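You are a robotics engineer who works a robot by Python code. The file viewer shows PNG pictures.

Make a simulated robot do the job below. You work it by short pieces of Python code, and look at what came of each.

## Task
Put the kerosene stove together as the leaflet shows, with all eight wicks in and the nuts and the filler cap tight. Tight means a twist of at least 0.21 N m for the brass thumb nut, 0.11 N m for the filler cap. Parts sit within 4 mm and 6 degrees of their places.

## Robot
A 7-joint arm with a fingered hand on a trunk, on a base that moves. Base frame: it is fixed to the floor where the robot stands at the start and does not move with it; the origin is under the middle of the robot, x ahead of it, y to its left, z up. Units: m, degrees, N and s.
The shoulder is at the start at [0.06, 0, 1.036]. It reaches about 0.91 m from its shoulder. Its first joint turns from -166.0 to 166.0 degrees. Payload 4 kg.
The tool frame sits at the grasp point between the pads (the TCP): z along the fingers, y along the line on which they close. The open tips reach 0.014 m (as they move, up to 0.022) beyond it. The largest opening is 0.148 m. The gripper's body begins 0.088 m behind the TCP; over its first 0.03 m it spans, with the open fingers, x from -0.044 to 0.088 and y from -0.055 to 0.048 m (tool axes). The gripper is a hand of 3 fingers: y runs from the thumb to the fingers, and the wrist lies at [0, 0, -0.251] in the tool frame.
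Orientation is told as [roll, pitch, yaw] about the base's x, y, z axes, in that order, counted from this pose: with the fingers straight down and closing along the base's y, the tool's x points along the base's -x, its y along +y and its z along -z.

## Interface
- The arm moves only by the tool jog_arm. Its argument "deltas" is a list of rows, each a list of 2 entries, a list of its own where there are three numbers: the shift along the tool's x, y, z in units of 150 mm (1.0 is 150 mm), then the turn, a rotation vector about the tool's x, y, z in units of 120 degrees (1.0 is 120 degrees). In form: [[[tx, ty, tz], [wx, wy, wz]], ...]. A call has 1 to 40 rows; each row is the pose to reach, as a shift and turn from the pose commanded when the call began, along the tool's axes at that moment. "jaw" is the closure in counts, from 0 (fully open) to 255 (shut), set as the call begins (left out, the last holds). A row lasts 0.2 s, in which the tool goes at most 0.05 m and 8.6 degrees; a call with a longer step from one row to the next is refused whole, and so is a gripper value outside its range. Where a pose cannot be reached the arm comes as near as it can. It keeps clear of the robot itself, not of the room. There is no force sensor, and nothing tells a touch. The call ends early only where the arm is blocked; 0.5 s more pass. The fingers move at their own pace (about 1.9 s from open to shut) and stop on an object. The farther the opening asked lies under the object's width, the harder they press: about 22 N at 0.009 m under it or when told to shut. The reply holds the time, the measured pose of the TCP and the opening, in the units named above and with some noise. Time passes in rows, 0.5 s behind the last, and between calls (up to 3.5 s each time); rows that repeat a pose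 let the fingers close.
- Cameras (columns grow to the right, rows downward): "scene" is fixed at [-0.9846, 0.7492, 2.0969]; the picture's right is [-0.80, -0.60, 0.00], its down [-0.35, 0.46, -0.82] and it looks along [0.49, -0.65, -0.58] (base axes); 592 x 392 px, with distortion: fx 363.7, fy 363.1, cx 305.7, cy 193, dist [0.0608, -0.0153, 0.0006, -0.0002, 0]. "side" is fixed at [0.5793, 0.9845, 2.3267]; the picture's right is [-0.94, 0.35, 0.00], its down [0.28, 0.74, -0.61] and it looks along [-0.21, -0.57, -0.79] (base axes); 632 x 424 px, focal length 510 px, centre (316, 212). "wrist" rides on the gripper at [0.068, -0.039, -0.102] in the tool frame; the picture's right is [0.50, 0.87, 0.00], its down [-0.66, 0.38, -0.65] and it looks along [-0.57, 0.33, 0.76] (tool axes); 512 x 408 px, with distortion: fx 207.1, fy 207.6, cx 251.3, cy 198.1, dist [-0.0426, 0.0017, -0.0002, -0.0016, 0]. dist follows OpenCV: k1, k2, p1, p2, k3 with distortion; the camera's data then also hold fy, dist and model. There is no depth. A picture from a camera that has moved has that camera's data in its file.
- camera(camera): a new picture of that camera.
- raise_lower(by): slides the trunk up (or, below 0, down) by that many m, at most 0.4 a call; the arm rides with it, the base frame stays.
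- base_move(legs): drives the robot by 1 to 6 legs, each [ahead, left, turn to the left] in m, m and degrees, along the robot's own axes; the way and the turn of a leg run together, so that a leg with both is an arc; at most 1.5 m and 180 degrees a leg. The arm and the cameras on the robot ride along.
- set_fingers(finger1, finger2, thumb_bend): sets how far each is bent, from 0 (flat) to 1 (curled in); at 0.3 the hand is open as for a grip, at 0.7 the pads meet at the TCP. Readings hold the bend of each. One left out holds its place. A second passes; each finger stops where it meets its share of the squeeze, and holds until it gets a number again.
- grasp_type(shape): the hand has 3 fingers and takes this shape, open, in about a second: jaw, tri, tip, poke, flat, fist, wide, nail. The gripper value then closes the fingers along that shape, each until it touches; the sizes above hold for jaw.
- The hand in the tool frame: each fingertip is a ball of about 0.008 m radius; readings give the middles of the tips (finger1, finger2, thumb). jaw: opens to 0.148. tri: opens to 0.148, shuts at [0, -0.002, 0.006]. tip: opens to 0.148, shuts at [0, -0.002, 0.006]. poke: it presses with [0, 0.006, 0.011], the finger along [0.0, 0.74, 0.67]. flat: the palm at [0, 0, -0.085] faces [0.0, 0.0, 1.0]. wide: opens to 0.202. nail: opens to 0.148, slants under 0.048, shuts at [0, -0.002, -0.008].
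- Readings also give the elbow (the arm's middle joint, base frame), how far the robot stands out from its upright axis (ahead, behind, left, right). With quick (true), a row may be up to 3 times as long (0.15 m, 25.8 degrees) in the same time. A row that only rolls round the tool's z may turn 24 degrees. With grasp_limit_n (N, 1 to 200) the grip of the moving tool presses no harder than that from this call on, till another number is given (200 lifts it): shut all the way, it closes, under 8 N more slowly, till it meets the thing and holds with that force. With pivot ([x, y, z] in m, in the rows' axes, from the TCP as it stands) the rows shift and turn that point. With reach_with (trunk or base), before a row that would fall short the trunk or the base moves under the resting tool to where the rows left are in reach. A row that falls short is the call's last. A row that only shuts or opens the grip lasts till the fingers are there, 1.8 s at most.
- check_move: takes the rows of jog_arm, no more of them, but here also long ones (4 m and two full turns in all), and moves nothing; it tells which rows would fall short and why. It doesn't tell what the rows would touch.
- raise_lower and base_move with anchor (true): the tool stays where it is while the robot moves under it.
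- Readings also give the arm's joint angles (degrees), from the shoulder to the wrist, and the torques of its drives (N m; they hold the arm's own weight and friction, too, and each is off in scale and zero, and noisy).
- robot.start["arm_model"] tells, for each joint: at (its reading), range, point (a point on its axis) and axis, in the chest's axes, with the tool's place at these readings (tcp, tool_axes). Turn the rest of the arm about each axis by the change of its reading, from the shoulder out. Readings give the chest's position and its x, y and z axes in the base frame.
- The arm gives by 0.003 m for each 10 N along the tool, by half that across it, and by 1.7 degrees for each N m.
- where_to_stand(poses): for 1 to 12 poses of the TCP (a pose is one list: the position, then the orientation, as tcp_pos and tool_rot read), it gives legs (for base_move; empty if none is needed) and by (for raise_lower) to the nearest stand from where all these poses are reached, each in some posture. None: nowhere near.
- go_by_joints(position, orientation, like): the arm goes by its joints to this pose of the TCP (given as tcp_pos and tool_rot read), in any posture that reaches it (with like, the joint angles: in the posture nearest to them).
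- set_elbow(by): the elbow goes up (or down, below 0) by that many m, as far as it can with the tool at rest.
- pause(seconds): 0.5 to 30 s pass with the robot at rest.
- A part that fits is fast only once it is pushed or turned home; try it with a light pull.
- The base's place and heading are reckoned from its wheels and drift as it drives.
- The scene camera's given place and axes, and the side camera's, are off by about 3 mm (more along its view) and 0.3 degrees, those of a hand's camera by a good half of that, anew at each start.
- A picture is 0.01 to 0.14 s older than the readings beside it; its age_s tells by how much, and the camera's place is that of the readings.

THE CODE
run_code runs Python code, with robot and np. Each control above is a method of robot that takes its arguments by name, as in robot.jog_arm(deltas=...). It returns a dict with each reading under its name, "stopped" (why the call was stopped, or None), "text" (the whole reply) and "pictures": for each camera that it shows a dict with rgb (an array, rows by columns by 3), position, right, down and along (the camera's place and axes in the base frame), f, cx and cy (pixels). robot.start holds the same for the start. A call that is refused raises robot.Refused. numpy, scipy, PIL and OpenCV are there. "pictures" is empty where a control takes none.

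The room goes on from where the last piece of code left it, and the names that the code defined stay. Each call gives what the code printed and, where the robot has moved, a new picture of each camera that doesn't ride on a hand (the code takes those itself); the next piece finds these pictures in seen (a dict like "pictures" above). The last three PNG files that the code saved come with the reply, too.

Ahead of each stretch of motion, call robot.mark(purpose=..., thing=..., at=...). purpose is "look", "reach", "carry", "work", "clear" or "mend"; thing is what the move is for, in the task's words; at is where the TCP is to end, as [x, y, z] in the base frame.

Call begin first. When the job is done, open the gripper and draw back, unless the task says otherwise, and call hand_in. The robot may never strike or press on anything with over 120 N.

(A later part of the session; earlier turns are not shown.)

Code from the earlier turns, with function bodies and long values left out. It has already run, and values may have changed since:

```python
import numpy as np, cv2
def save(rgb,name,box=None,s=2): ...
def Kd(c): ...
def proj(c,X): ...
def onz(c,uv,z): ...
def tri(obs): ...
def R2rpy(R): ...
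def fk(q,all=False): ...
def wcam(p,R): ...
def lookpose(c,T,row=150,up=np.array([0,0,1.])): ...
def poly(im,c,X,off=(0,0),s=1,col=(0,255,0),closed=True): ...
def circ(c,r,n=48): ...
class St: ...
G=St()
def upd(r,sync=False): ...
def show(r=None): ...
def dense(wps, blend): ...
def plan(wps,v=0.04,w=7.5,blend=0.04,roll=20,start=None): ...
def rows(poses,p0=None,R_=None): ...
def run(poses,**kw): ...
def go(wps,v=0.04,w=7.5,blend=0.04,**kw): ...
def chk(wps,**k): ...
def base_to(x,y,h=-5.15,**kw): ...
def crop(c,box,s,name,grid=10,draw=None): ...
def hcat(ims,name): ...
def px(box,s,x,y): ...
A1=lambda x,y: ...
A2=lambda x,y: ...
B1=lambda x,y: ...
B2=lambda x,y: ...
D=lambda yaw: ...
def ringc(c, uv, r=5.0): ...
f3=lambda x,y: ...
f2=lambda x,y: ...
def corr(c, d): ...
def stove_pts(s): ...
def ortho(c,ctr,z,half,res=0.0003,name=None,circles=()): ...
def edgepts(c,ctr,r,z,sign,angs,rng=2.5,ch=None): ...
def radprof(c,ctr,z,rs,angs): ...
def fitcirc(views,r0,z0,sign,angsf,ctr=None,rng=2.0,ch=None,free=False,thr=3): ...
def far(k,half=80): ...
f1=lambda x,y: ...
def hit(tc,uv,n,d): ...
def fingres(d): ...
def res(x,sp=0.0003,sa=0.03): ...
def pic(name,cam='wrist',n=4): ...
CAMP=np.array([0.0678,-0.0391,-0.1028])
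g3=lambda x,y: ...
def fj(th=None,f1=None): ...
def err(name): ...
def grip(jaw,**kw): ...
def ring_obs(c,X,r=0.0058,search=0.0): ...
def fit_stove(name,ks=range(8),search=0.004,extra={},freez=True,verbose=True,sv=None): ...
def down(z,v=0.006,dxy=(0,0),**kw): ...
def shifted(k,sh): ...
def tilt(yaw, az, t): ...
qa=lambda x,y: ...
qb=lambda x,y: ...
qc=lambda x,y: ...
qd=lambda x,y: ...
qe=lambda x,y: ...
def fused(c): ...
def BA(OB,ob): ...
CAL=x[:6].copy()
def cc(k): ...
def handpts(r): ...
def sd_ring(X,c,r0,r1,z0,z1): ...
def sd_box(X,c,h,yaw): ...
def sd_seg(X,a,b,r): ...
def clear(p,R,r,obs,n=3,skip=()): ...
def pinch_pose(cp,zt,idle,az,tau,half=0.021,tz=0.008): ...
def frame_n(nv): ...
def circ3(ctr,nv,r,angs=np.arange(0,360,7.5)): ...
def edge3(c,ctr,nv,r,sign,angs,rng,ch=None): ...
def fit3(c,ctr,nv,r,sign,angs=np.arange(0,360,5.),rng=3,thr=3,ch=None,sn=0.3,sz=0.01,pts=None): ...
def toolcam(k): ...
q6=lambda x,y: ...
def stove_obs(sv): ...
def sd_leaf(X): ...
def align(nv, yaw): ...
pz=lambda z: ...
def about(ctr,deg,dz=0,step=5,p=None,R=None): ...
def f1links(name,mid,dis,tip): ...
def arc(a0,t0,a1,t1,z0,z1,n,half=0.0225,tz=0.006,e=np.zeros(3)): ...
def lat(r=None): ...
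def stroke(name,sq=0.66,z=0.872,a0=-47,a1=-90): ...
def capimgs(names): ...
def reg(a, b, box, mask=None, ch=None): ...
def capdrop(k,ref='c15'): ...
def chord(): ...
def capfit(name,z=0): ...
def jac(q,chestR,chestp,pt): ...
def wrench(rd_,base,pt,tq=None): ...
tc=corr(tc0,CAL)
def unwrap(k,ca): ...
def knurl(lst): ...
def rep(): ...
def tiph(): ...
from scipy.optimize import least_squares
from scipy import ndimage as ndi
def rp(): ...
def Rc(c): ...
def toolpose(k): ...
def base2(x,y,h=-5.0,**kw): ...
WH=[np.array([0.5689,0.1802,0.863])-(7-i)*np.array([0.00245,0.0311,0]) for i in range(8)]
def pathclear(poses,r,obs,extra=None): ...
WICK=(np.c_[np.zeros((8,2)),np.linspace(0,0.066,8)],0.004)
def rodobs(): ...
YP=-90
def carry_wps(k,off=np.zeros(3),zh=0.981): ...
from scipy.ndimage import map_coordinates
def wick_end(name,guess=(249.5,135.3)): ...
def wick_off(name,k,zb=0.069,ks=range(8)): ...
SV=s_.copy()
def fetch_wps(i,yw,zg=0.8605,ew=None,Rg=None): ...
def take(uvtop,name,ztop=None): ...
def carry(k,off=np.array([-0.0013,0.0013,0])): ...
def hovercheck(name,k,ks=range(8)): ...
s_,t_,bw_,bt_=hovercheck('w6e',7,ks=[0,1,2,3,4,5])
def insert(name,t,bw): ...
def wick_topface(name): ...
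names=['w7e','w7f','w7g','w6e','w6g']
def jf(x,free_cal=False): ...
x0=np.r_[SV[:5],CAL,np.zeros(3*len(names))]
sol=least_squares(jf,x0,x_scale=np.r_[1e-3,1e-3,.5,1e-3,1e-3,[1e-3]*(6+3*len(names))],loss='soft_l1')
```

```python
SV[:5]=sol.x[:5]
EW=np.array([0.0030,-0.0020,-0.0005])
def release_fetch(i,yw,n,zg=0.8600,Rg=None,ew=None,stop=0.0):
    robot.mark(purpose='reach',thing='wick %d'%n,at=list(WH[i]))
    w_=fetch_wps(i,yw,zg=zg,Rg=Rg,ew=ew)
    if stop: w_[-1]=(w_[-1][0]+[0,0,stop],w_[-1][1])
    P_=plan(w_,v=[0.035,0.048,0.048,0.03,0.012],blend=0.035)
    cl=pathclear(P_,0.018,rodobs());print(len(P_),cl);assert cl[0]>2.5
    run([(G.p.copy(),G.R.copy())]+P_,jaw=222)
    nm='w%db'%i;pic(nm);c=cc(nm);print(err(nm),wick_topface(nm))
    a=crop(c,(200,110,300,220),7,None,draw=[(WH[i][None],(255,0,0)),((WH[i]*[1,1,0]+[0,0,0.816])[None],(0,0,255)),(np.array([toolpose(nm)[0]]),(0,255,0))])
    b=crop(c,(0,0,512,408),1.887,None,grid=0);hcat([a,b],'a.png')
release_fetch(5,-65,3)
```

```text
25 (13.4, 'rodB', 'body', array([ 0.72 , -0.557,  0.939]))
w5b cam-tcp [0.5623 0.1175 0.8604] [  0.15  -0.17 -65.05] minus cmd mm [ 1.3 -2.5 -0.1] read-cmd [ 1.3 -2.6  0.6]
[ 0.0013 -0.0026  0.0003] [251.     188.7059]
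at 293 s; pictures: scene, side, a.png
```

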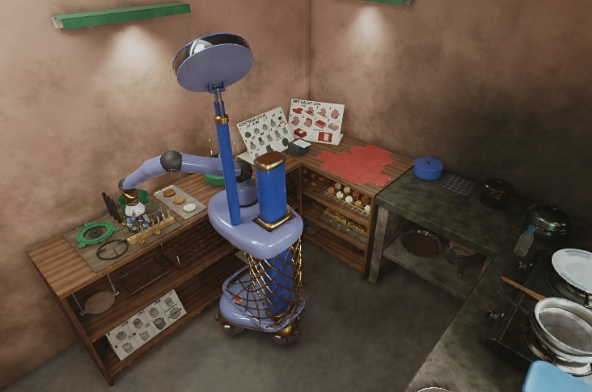

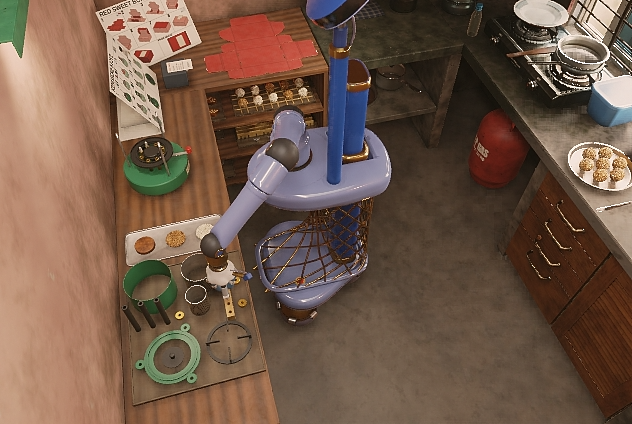

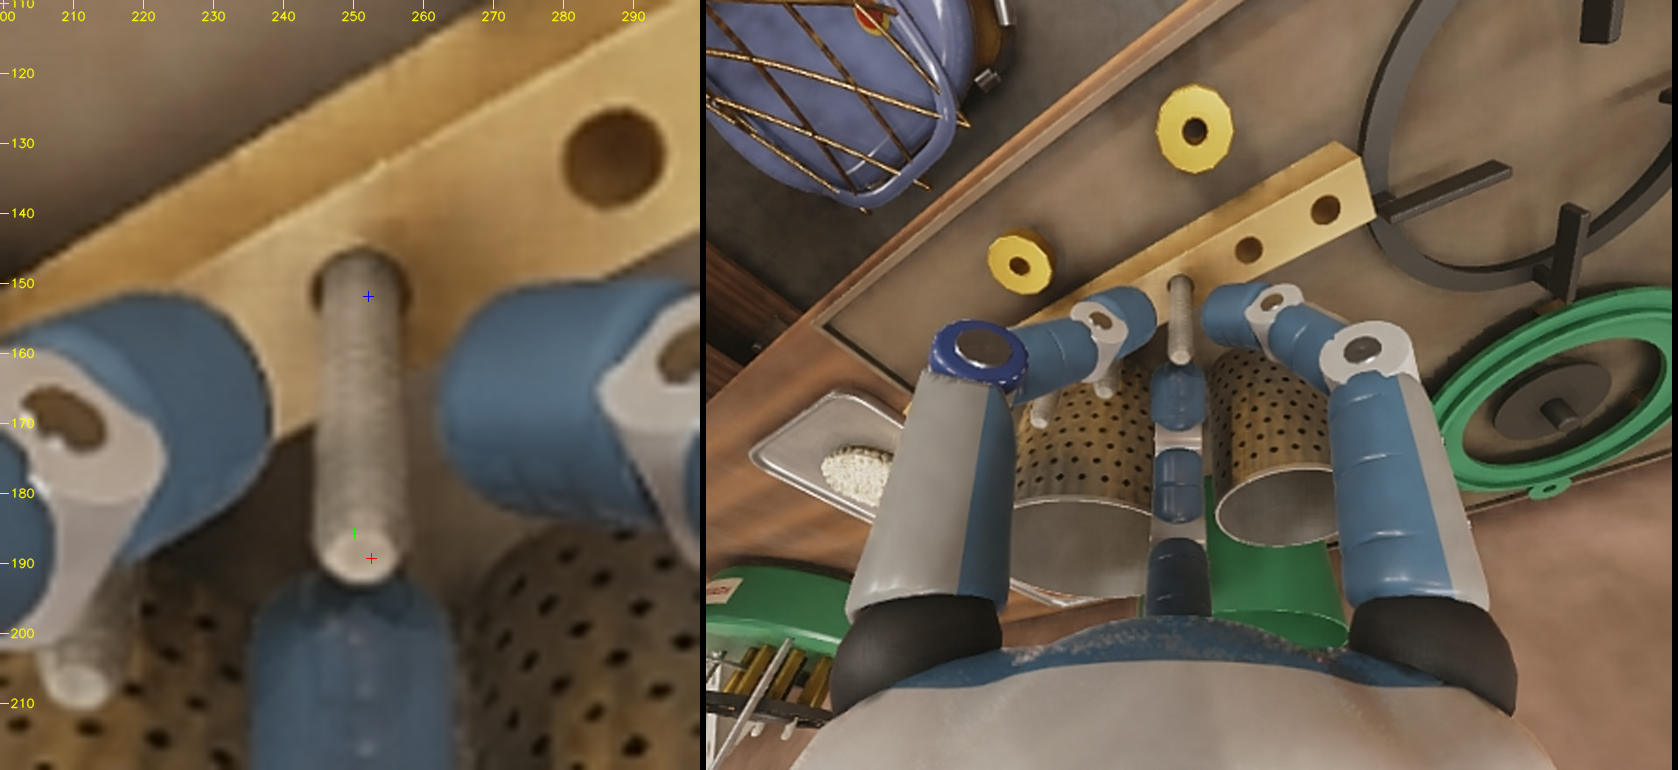

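```python
grip(255)
carry(5)
s_,t_,bw_,bt_=hovercheck('w5e',5,ks=[0,1,2,3,4]); print(wick_topface('w5e'))
```

```text
w 0.0062 [0.69, 0.69, 0.68] [[0.009, 0.0046, 0.0055], [-0.0096, 0.0046, 0.0055], [0.0004, -0.0084, 0.0051]]
25 (27.6, 'rodR', 'th-m', array([ 0.661, -0.574,  0.986]))
w5e cam-tcp [ 0.6621 -0.5765  0.981 ] [  0.36   0.05 -89.87] minus cmd mm [ 0.9 -2.2 -0. ] read-cmd [ 1.6 -1.8 -0.2]
w5e ['t0', 't1', 't2', 't3', 't4'] d [ 0.3067  0.5458 -0.0173  0.0373] res [-0.3  0.5 -0.3 -0.2 -0.3 -0.5  0.8 -0.5  0.1  1. ]
wick end px [246.78 135.65] slope 0.141 w 10.9 tool mm [-0.1 -3.6 69. ] tube-end mm [ 3.46  1.21 -7.  ] tube [ 0.6628 -0.5751  0.9049]
[253.8958 192.2917]
at 300 s; pictures: scene, side, a.png
```

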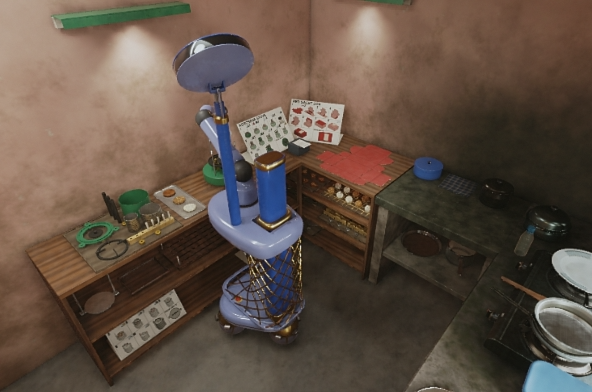

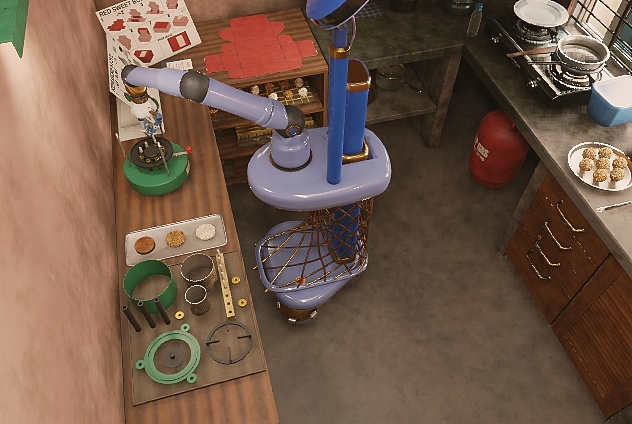

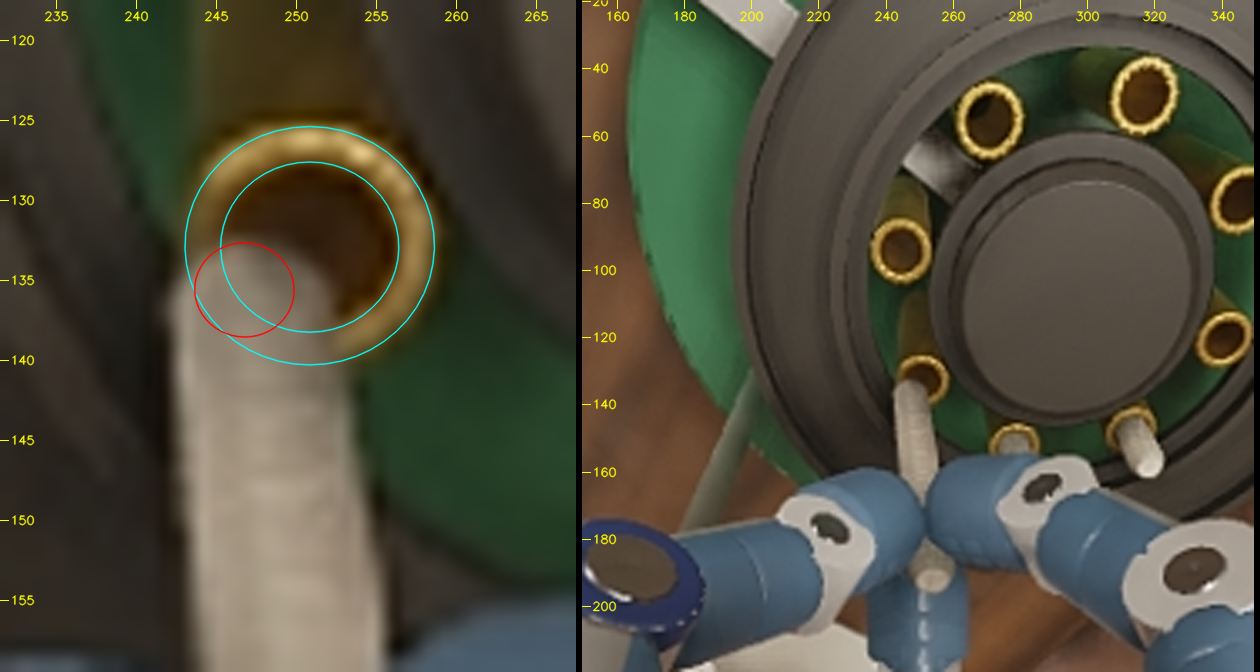

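```python
def insert(name,t,bw,bt,zend=0.930):
    p_,R_=toolpose(name);tp=hit(tc,wick_topface(name),np.array([0,0,1.]),-0.0045);gp=tp+(bt-tp)*(0.0105/0.0735)
    print('grasp pt tool mm',(gp*1e3).round(1))
    d1=(t-bw)*[1,1,0];d2=(t-(p_+R_@gp))*[1,1,0];p0=G.p.copy()
    w_=[(p0+d1+[0,0,-0.002],G.R),(p0+d1+[0,0,-0.016],G.R),(np.r_[(p0+d2)[:2],zend],G.R)]
    run(plan(w_,v=[0.0025,0.005,0.009],blend=0.002))
    n2=name[:-1]+'g';pic(n2);c=cc(n2);print(wick_topface(name),wick_topface(n2),G.last['joint torques'])
    return crop(c,(225,140,275,205),10,'a.png',grid=5,draw=[(circ(t,0.007),(0,255,255))])
a=insert('w5e',t_,bw_,bt_,zend=0.935)
save(G.pics['w5g']['rgb'],'b.png',s=2)
```

```text
grasp pt tool mm [-0.2  1.8  6. ]
w5g cam-tcp [ 0.661  -0.5755  0.9345] [  0.32   0.14 -89.91] minus cmd mm [ 1.3 -2.6 -0.5] read-cmd [ 2.5 -2.8 -0.2]
[253.8958 192.2917] [240.3571 184.    ] [-1.07, -11.15, -4.26, -3.09, 0.07, 0.02, -0.05]
at 303 s; pictures: scene, side, a.png, b.png
```

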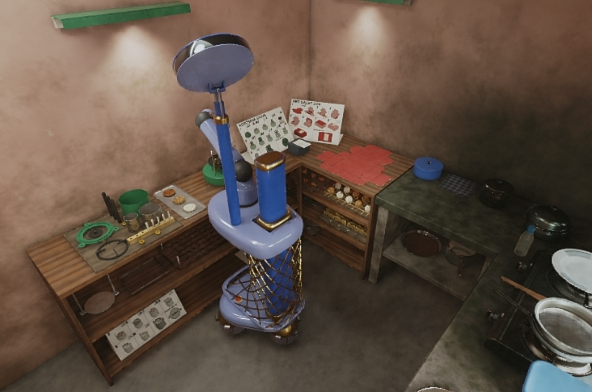

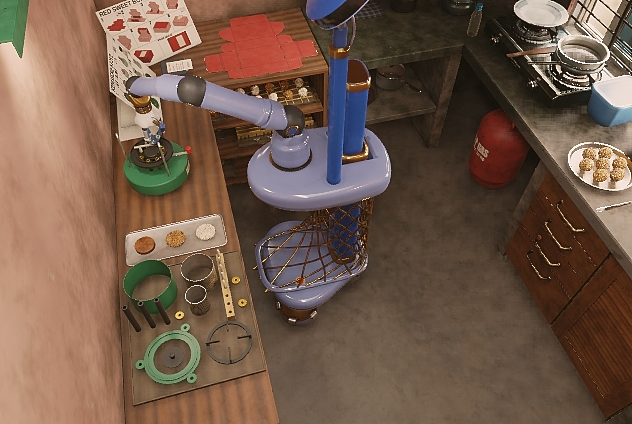

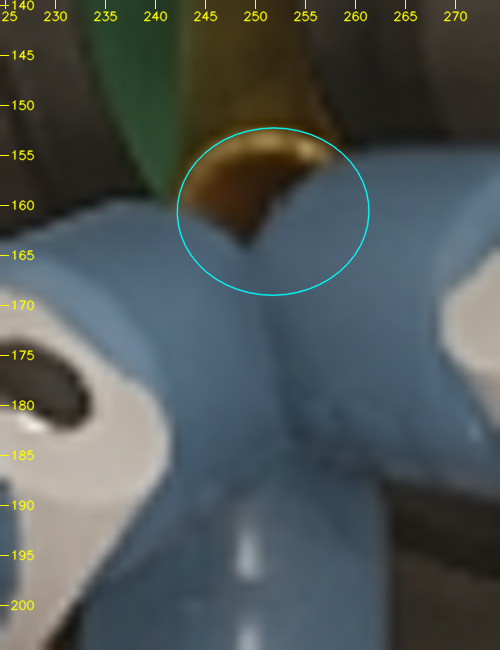

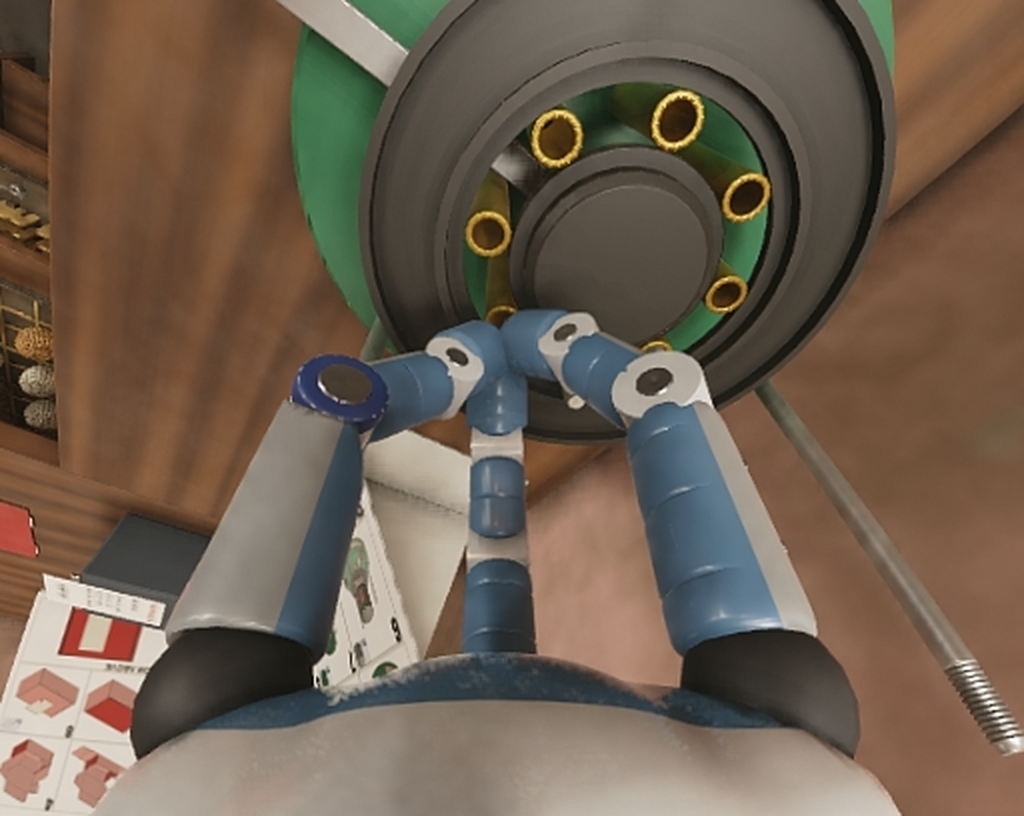

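```python
pic('sideW',cam='side',n=8);pic('sceneW',cam='scene',n=8)
print(G.last['text'])
a=crop(G.pics['sideW'],(90,60,260,240),6,'a.png',grid=20)
b=crop(G.pics['sceneW'],(150,110,300,240),7,'b.png',grid=20)
save(G.pics['sideW']['rgb'],'c.png',s=2)
```

```text
clock: 302.6
tcp_pos: [0.6622, -0.5757, 0.9348]
tool_rot: [0.4, 0.1, -89.9]
width: 0.0
shape: jaw
bend: [0.69, 0.69, 0.7]
fingertips: [[0.0082, 0.0043, 0.0064], [-0.0079, 0.0035, 0.0075], [-0.0002, -0.005, 0.0066]]
joint angles: [-0.8, 55.2, -48.7, 81.0, 44.1, 63.4, -60.6]
joint torques: [-1.07, -11.15, -4.26, -3.09, 0.07, 0.02, -0.05]
elbow: [0.4873, -0.3244, 1.3073]
joints allow a turn about the tool's z of: [240.0, -170.0]
trunk travel left (down, up): [-0.569, 0.021]
robot x, y, heading: [0.1431, -0.27, -4.9]
stands out: [0.596, 0.328, 0.319, 0.311]
chest position: [0.1405, -0.2716, 1.1338]
chest axes: [[0.9963, -0.0862, 0.0001], [0.0862, 0.9963, -0.0001], [0.0, 0.0001, 1.0]]
at 303 s; pictures: a.png, b.png, c.png
```

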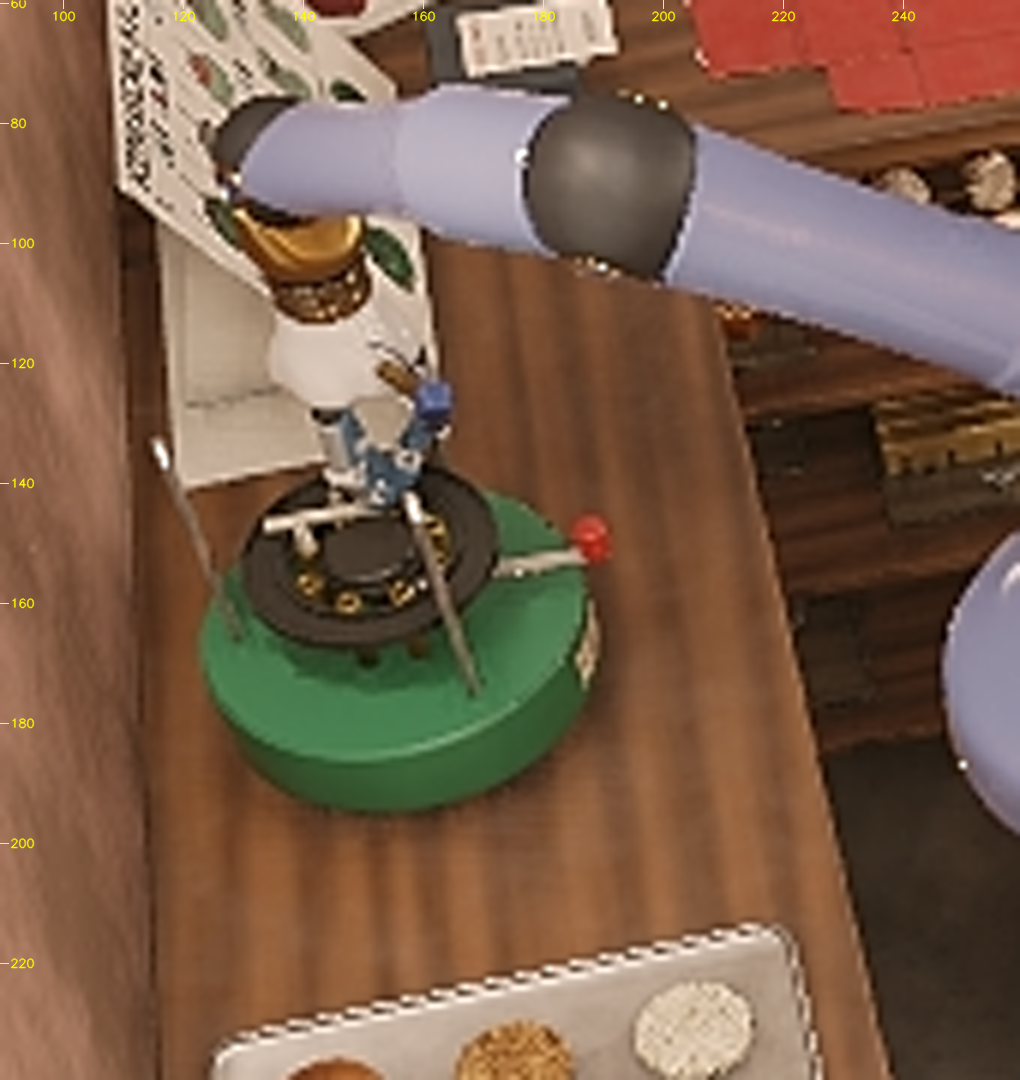

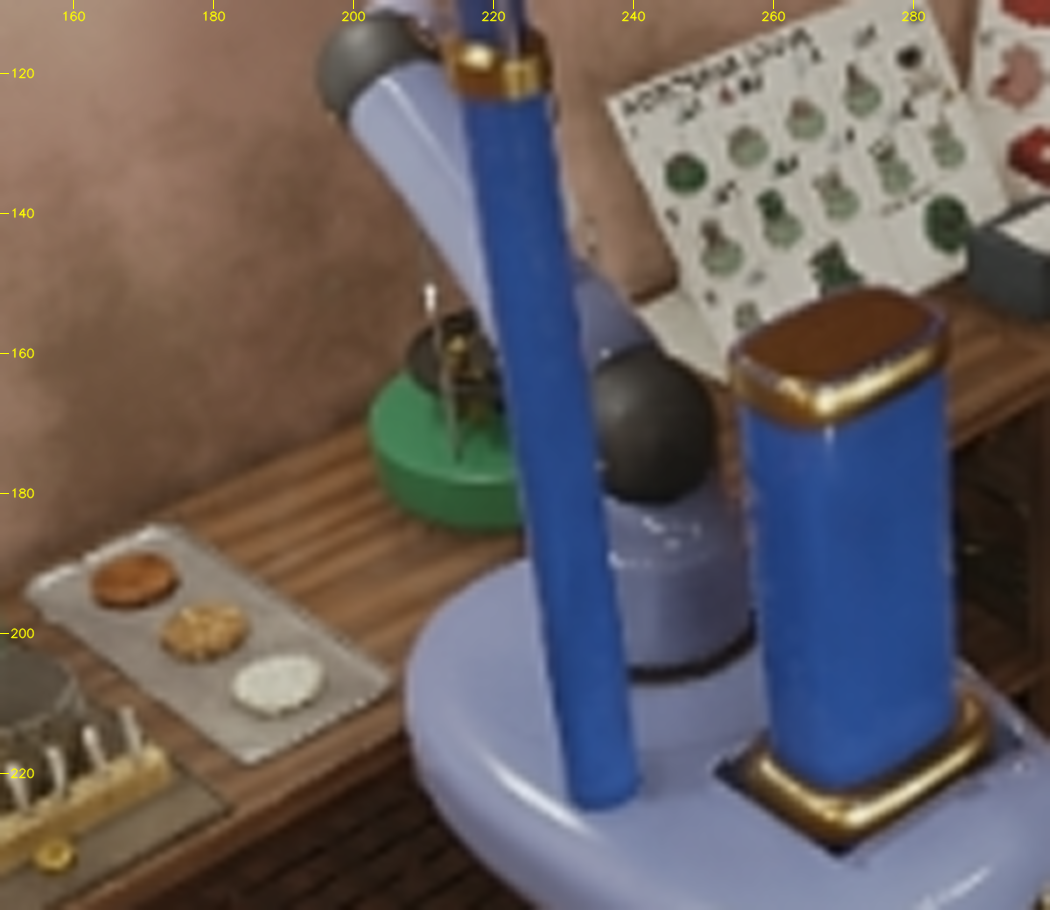

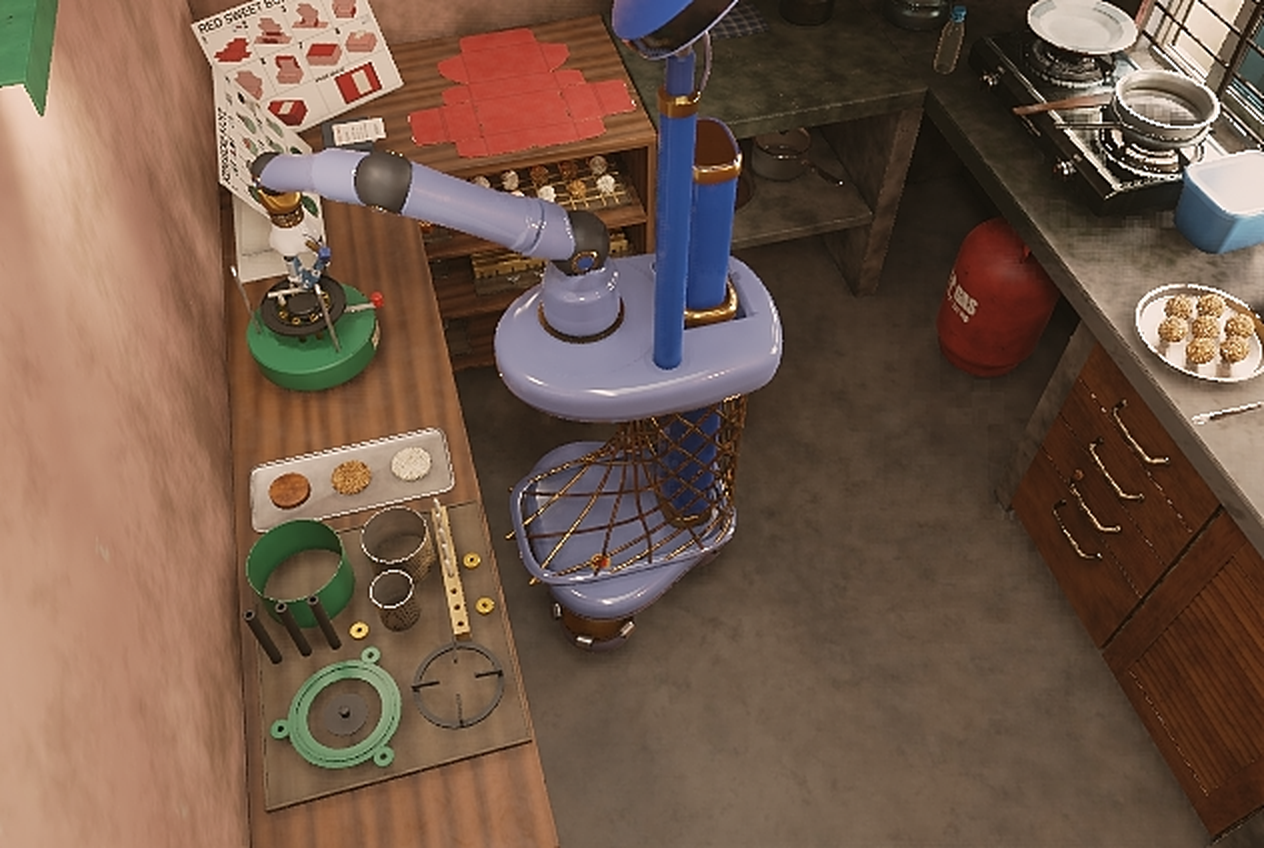

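```python
c=G.pics['sideW'];o=stove_pts(SV)
a=crop(c,(122,128,172,168),22,'a.png',grid=5,draw=[(o['t%d'%k][None],(0,255,255)) for k in range(8)]+[((o['t%d'%k]+[0,0,0.0215])[None],(255,0,0)) for k in (6,7)]+[(circ(np.r_[SV[:2],0.9125],0.082),(0,255,0))])
c2=cc('w5g')
crop(c2,(230,130,400,260),7,'b.png',draw=[(o['t%d'%k][None],(0,255,255)) for k in range(8)]+[((o['t%d'%k]+[0,0,0.0215])[None],(255,0,0)) for k in (6,7)])
```

```text
at 303 s; pictures: a.png, b.png
```

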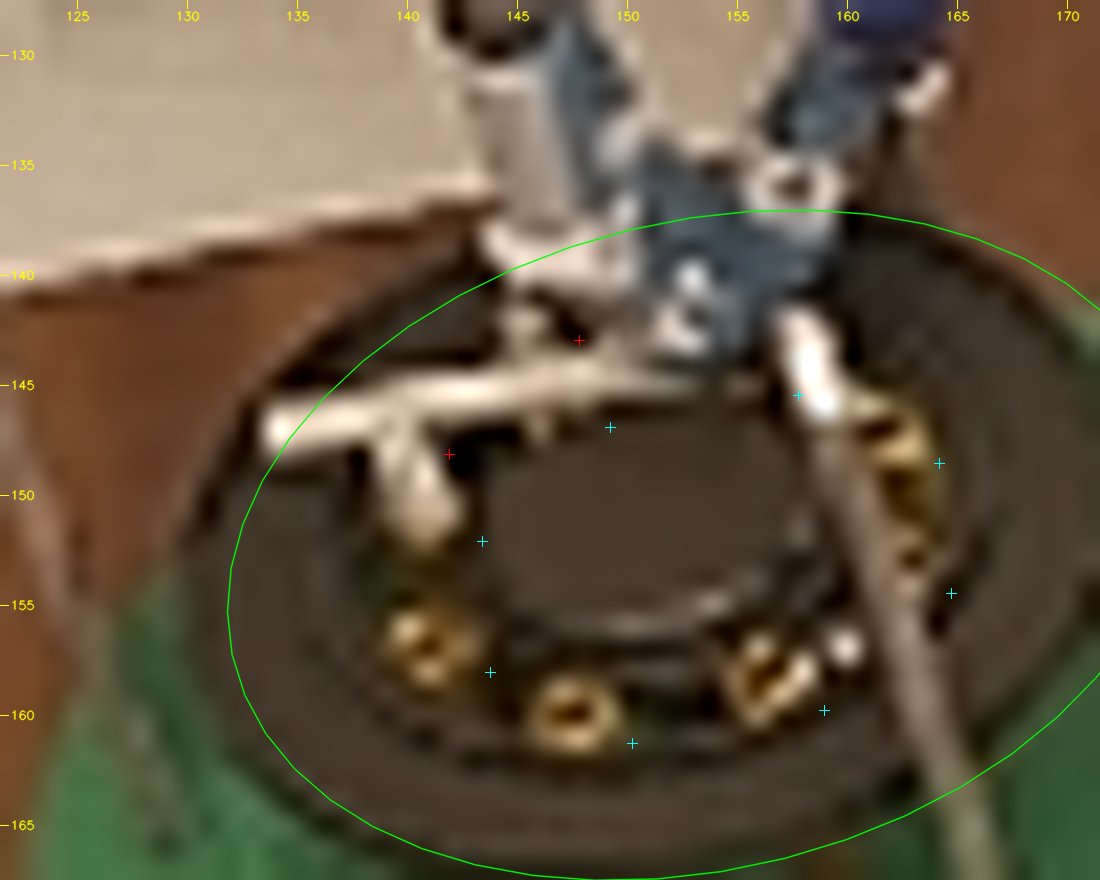

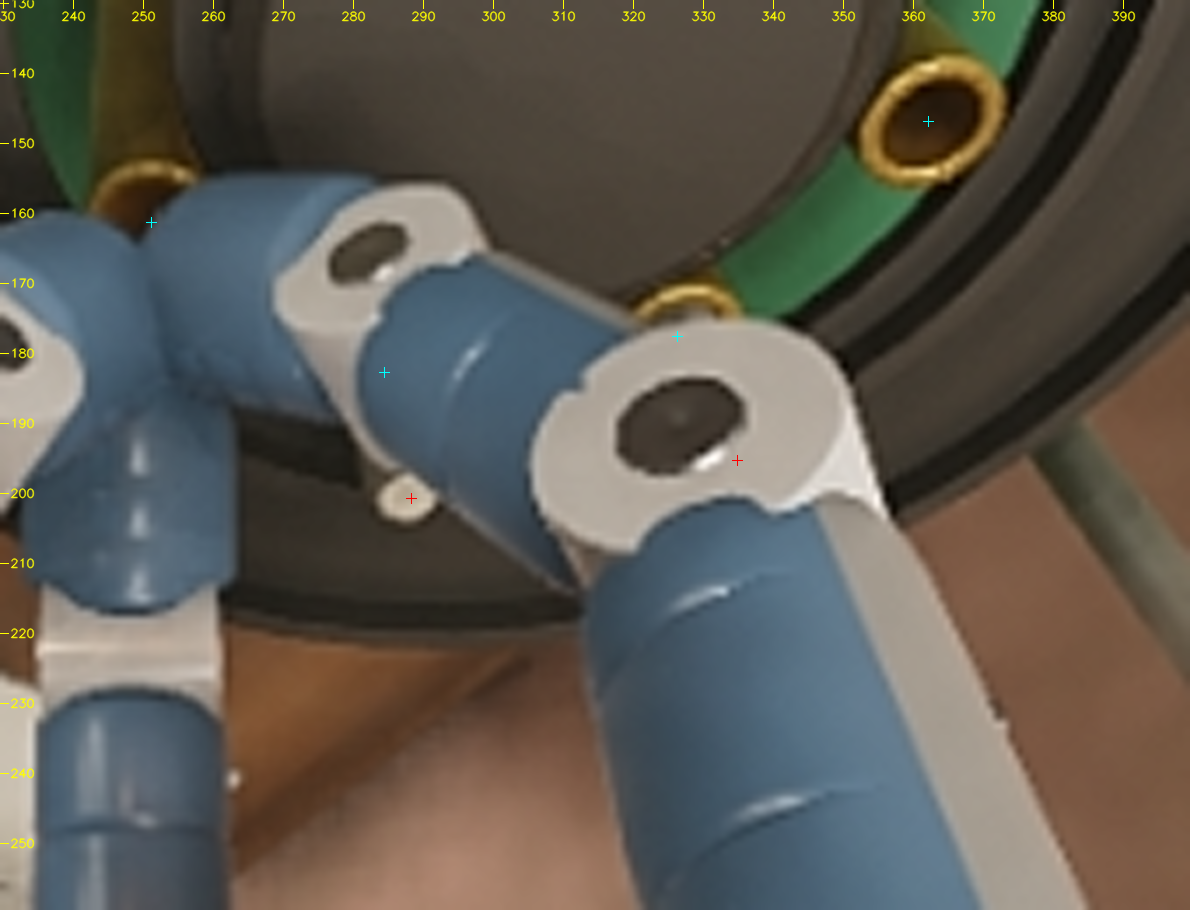

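```python
c=G.pics['sideW'];sh=np.array([2.6,1.4])
for z in (0.908,0.914,0.92,0.926):
    print(z,[onz(c,np.array(u)+sh,z).round(4) for u in ((133.4,147.2),(143,145.4),(153,144.8))])
print({k:v.round(4) for k,v in o.items()})
for z in (0.914,0.92):
    X=np.array([onz(c,np.array(u)+sh,z) for u in ((133.4,147.2),(143,145.4),(153,144.8))]);print(proj(c2,X))
```

```text
0.908 [array([ 0.7449, -0.5848,  0.908 ]), array([ 0.7082, -0.5817,  0.908 ]), array([ 0.671 , -0.5714,  0.908 ])]
0.914 [array([ 0.7442, -0.5781,  0.914 ]), array([ 0.7077, -0.5751,  0.914 ]), array([ 0.6706, -0.5648,  0.914 ])]
0.92 [array([ 0.7435, -0.5715,  0.92  ]), array([ 0.7071, -0.5684,  0.92  ]), array([ 0.6702, -0.5582,  0.92  ])]
0.926 [array([ 0.7428, -0.5649,  0.926 ]), array([ 0.7066, -0.5618,  0.926 ]), array([ 0.6699, -0.5516,  0.926 ])]
{'t0': array([ 0.7246, -0.526 ,  0.9048]), 't1': array([ 0.704 , -0.5003,  0.9048]), 't2': array([ 0.6713, -0.4966,  0.9048]), 't3': array([ 0.6456, -0.5172,  0.9048]), 't4': array([ 0.6419, -0.5499,  0.9048]), 't5': array([ 0.6625, -0.5756,  0.9048]), 't6': array([ 0.6952, -0.5793,  0.9048]), 't7': array([ 0.7209, -0.5587,  0.9048]), 'rodB': array([ 0.7803, -0.5488,  1.0257]), 'rodL': array([ 0.6441, -0.4485,  1.0257]), 'rodR': array([ 0.6254, -0.6165,  1.0257]), 'neck': array([ 0.7235, -0.6325,  0.8673])}
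[[333.4508 211.5984]
 [302.2221 192.5045]
 [269.45   161.5174]]
[[341.0196 211.4337]
 [308.9945 191.3631]
 [275.2794 158.4184]]
at 303 s; pictures: none, as the robot has not moved
```

```python
robot.mark(purpose='mend',thing='wick 3',at=[0.68,-0.563,0.99])
p0=G.p.copy()
go([(p0+[0,0,0.02],G.R)],v=0.007)
w_=[(np.array([0.668,-0.568,0.975]),D(-88)),(np.array([0.682,-0.560,1.0]),D(-75))]
P_=plan(w_,v=0.02,blend=0.01);print(pathclear(P_,0.035,rodobs()))
run(P_,jaw=170)
pic('m0');c=cc('m0');o=stove_pts(SV)
crop(c,(190,70,350,200),7,'a.png',draw=[(o['t%d'%k][None],(0,255,255)) for k in range(8)])
pic('sideW2',cam='side',n=8);crop(G.pics['sideW2'],(122,128,172,168),16,'b.png',grid=5)
```

```text
(24.0, 'rodR', 'body', array([ 0.661, -0.572,  0.959]))
m0 cam-tcp [ 0.6832 -0.5623  1.0013] [  0.43  -0.24 -75.  ] minus cmd mm [ 1.2 -2.3  1.3] read-cmd [ 0.9 -1.4  1.3]
at 305 s; pictures: scene, side, a.png, b.png
```

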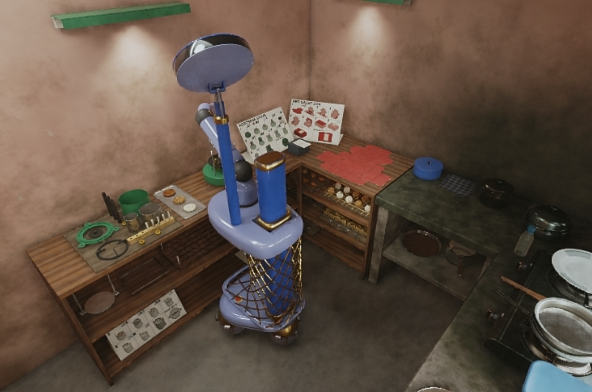

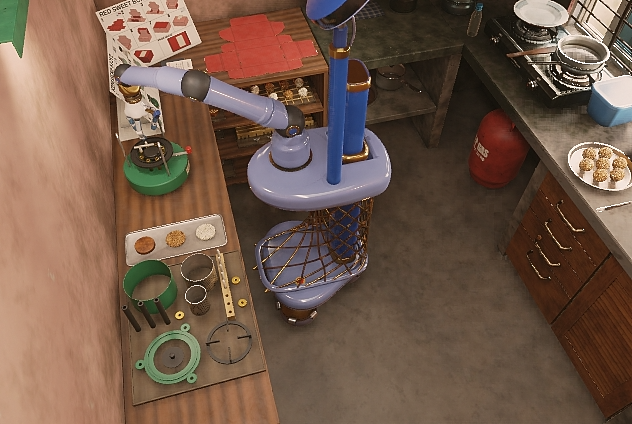

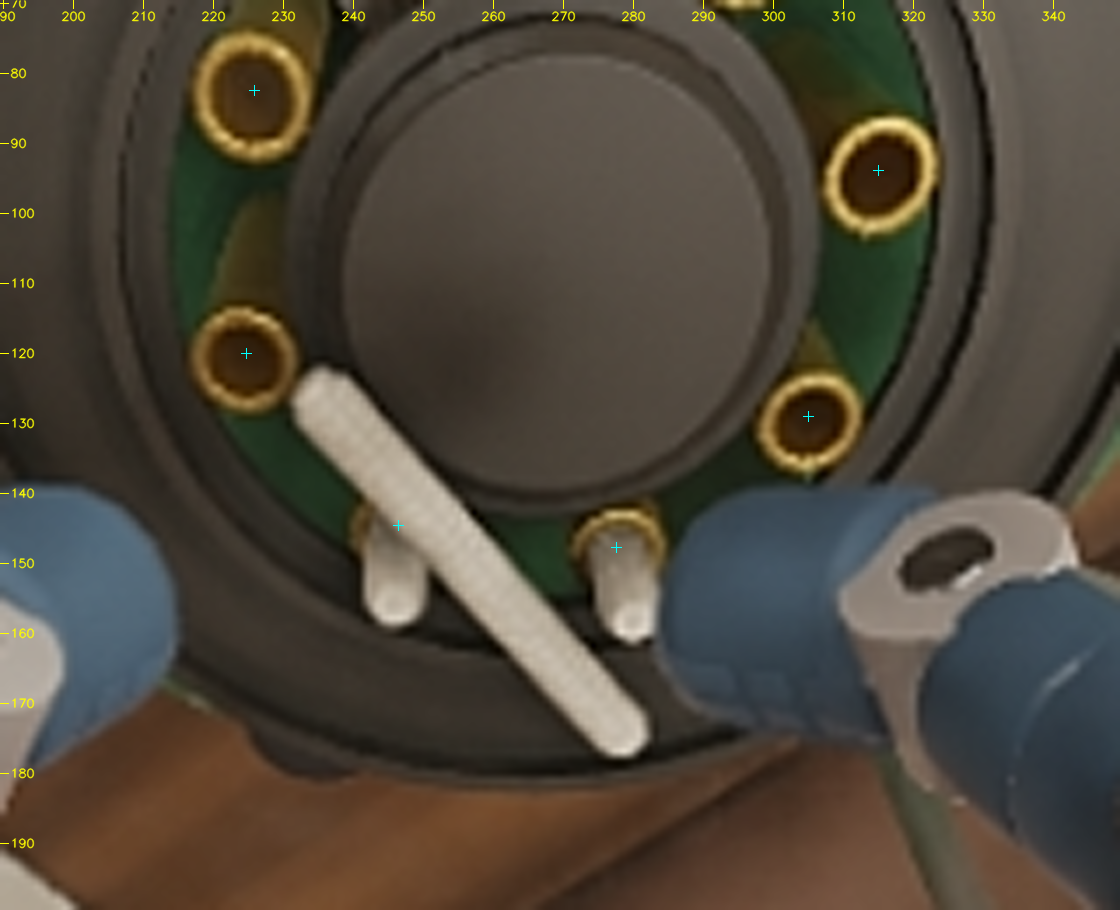

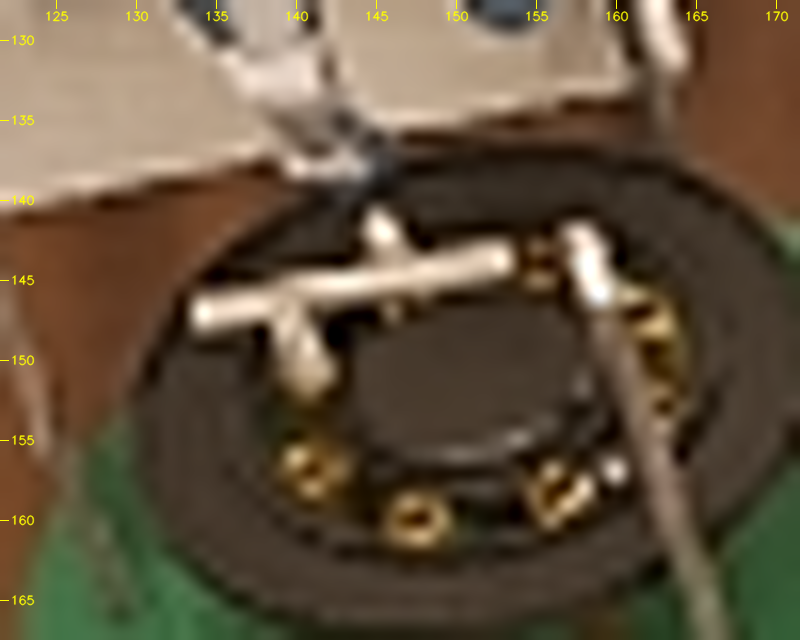

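```python
s_=fit_stove('m0',ks=[0,1,2,3,4,5],search=0.002);o=stove_pts(s_)
c=cc('m0');cs=G.pics['sideW2']
# side offset from tubes
sp={0:(140.9,156.8),1:(147.5,159.9),2:(156.2,158.4)}
sh=np.mean([proj(cs,o['t%d'%k])[0]-np.array(v) for k,v in sp.items()],0);print(sh)
A,ra=tri([(c,np.array((233.4,124.4))),(cs,np.array((153.6,143.6))+sh)]);B,rb=tri([(c,np.array((279.9,175.8))),(cs,np.array((133.5,147.2))+sh)])
print(A,ra,B,rb,np.linalg.norm(A-B))
for z in (0.908,0.911,0.914,0.917,0.92):
    a_,b_=onz(c,(233.4,124.4),z),onz(c,(279.9,175.8),z);print(z,a_,b_,np.linalg.norm(a_-b_).round(4),np.hypot(*(a_[:2]-s_[:2])).round(4),np.hypot(*(b_[:2]-s_[:2])).round(4))
# width profile
im=c['rgb'].astype(np.float32)[...,2];a2=np.array((233.4,124.4));b2=np.array((279.9,175.8));n2=np.array([-(b2-a2)[1],(b2-a2)[0]]);n2/=np.linalg.norm(n2)
for t in (0.12,0.2,0.55,0.65,0.75,0.85):
    q=a2+(b2-a2)*t;ss=np.arange(-10,10,0.05);v=map_coordinates(im,[q[1]+ss*n2[1],q[0]+ss*n2[0]],order=1);on=ss[v>(np.median(v[abs(ss)<2])+np.percentile(v,10))/2];print(t,on.min().round(2),on.max().round(2))
ortho(c,s_[:2],0.912,0.09,0.00018,'a.png')
c3=cc('w5g');crop(c3,(170,0,460,220),4,'b.png',grid=20)
```

```text
m0 ['t0', 't1', 't2', 't3', 't4', 't5'] d [ 0.3068 -0.3262  0.1597  1.0682] res [-0.9 -0.  -0.6  0.1  0.  -0.5  0.7 -0.4  0.1  0.4  0.5  0.4]
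[2.6661 1.1197]
[ 0.6675 -0.5682  0.9179] [array([-0.6, -0.9]), array([-0.3, -0.1])] [ 0.7428 -0.5755  0.9174] [array([0. , 0.2]), array([0., 0.])] 0.07564683962077967
0.908 [ 0.6707 -0.5719  0.908 ] [ 0.7485 -0.5788  0.908 ] 0.0781 0.036 0.0765
0.911 [ 0.67   -0.5709  0.911 ] [ 0.7466 -0.5777  0.911 ] 0.0769 0.0353 0.0743
0.914 [ 0.6693 -0.5698  0.914 ] [ 0.7447 -0.5766  0.914 ] 0.0757 0.0346 0.0722
0.917 [ 0.6686 -0.5688  0.917 ] [ 0.7428 -0.5755  0.917 ] 0.0745 0.034 0.07
0.92 [ 0.668  -0.5678  0.92  ] [ 0.741  -0.5744  0.92  ] 0.0733 0.0334 0.0678
0.12 -4.75 4.5
0.2 -4.7 4.35
0.55 -4.35 4.15
0.65 -4.1 4.15
0.75 -3.95 4.0
0.85 -3.95 3.95
at 305 s; pictures: a.png, b.png
```

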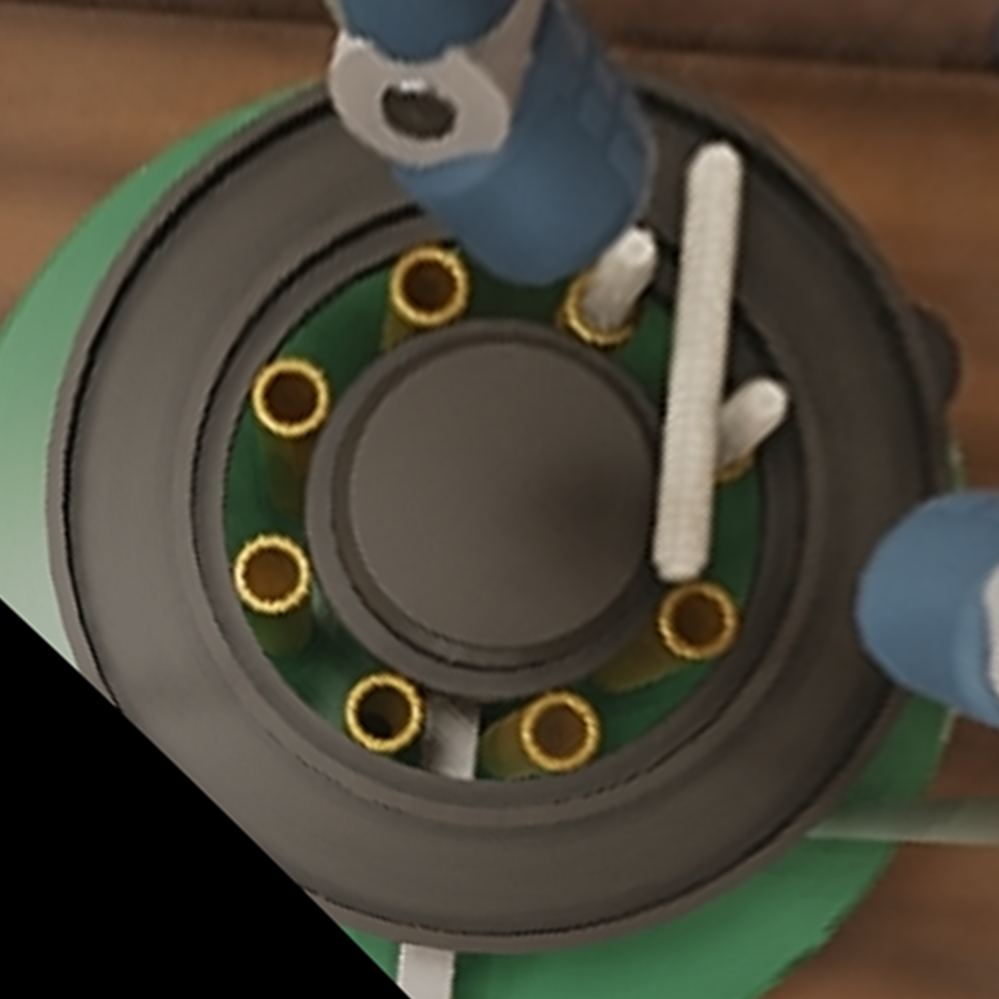

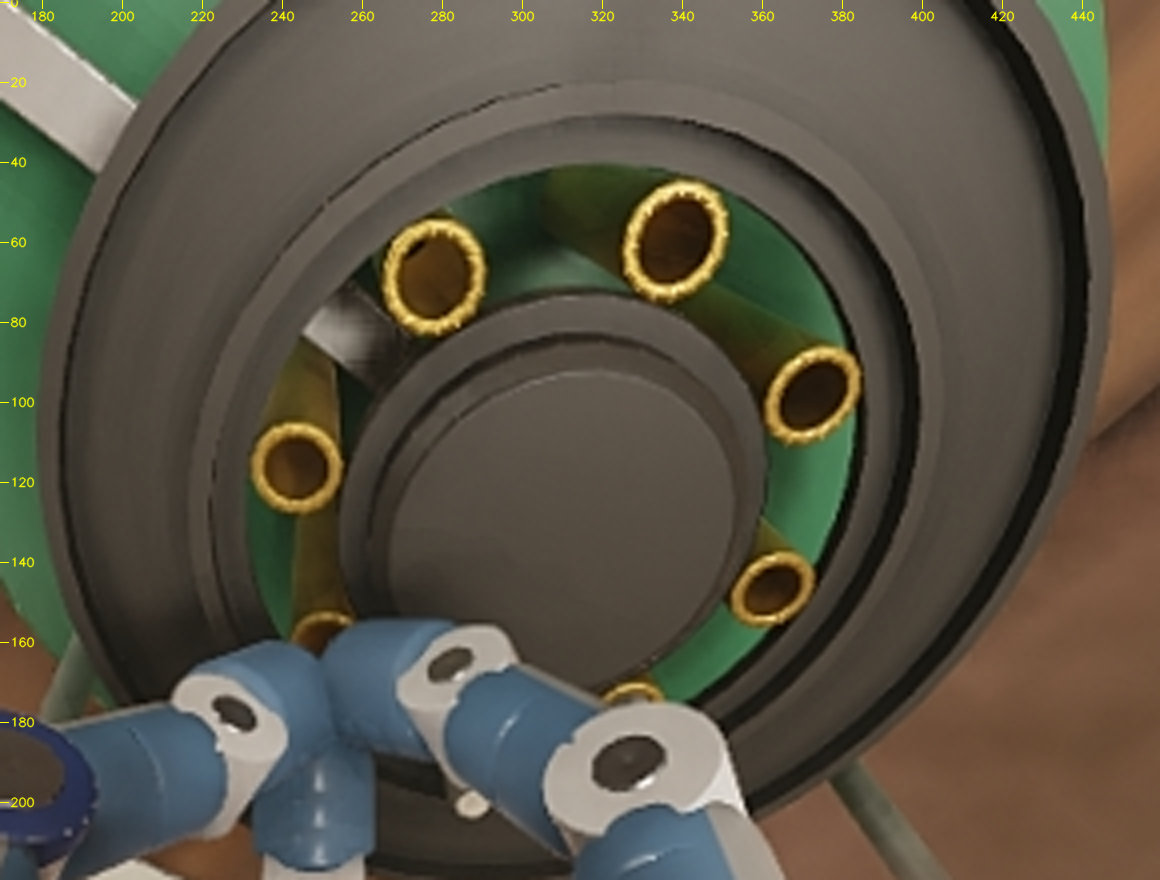

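```python
WA=np.array([0.6687,-0.5689,0.9165]);WB=np.array([0.743,-0.5756,0.9168])
robot.mark(purpose='mend',thing='wick 3',at=[0.681,-0.570,0.92])
w_=[(np.array([0.680,-0.566,1.045]),D(-45)),(np.array([0.680,-0.568,1.048]),D(-12))]
P_=plan(w_,v=0.03,blend=0.02);print(pathclear(P_,0.035,rodobs()));print(chk(w_))
run(P_)
r=upd(robot.grasp_type(shape='nail'));print(r['text'])
pic('m1')
grip(222);print(G.last['text'])
pic('m2');pic('sideW3',cam='side',n=8)
save(G.pics['m2']['rgb'],'a.png',s=2.4);crop(G.pics['sideW3'],(110,80,180,165),12,'b.png',grid=10)
```

```text
(24.1, 'rodR', 'th-m', array([ 0.681, -0.563,  1.021]))
every row is in reach
fingertips at the last pose, as now bent (base frame): [[0.657, -0.548, 1.042], [0.712, -0.559, 1.042], [0.675, -0.601, 1.042]]
clock: 308.2
tcp_pos: [0.6811, -0.5691, 1.0488]
tool_rot: [0.3, 0.0, -11.9]
width: 0.1414
shape: nail
bend: [0.31, 0.31, 0.32]
fingertips: [[0.0706, 0.041, 0.006], [-0.0699, 0.0394, 0.0071], [0.0005, -0.0803, 0.0072]]
joint angles: [4.9, 45.2, -39.2, 69.0, 27.9, 74.9, -125.6]
joint torques: [-0.34, -10.84, -2.58, -4.28, 0.06, 0.03, -0.07]
elbow: [0.4507, -0.3423, 1.3558]
trunk travel left (down, up): [-0.569, 0.021]
robot x, y, heading: [0.1431, -0.27, -4.9]
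stands out: [0.65, 0.328, 0.319, 0.341]
chest position: [0.1412, -0.2727, 1.1354]
chest axes: [[0.9963, -0.0862, -0.0001], [0.0862, 0.9963, 0.0], [0.0001, 0.0, 1.0]]
m1 cam-tcp [ 0.6816 -0.569   1.0486] [  0.09  -0.12 -12.03] minus cmd mm [ 1.6 -1.   0.6] read-cmd [ 1.1 -1.1  0.8]
w 0.0197 [0.71, 0.7, 0.58] [[0.0142, 0.0074, -0.0081], [-0.015, 0.009, -0.0079], [0.0004, -0.0182, -0.0074]]
clock: 311.3
tcp_pos: [0.6811, -0.5691, 1.0488]
tool_rot: [0.3, 0.0, -11.9]
width: 0.0197
shape: nail
bend: [0.71, 0.7, 0.58]
fingertips: [[0.0142, 0.0074, -0.0081], [-0.015, 0.009, -0.0079], [0.0004, -0.0182, -0.0074]]
joint angles: [4.9, 45.2, -39.2, 69.0, 27.9, 74.9, -125.6]
joint torques: [-0.46, -10.91, -2.71, -4.25, 0.07, 0.06, -0.07]
elbow: [0.4507, -0.3423, 1.3558]
joints allow a turn about the tool's z of: [310.0, -60.0]
trunk travel left (down, up): [-0.569, 0.021]
robot x, y, heading: [0.1431, -0.27, -4.9]
stands out: [0.633, 0.328, 0.319, 0.321]
chest position: [0.1412, -0.2727, 1.1354]
chest axes: [[0.9963, -0.0862, -0.0001], [0.0862, 0.9963, 0.0], [0.0001, 0.0, 1.0]]
m2 cam-tcp [ 0.6817 -0.569   1.0485] [  0.09  -0.12 -12.03] minus cmd mm [ 1.7 -1.   0.5] read-cmd [ 1.1 -1.1  0.8]
at 311 s; pictures: scene, side, a.png, b.png
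```

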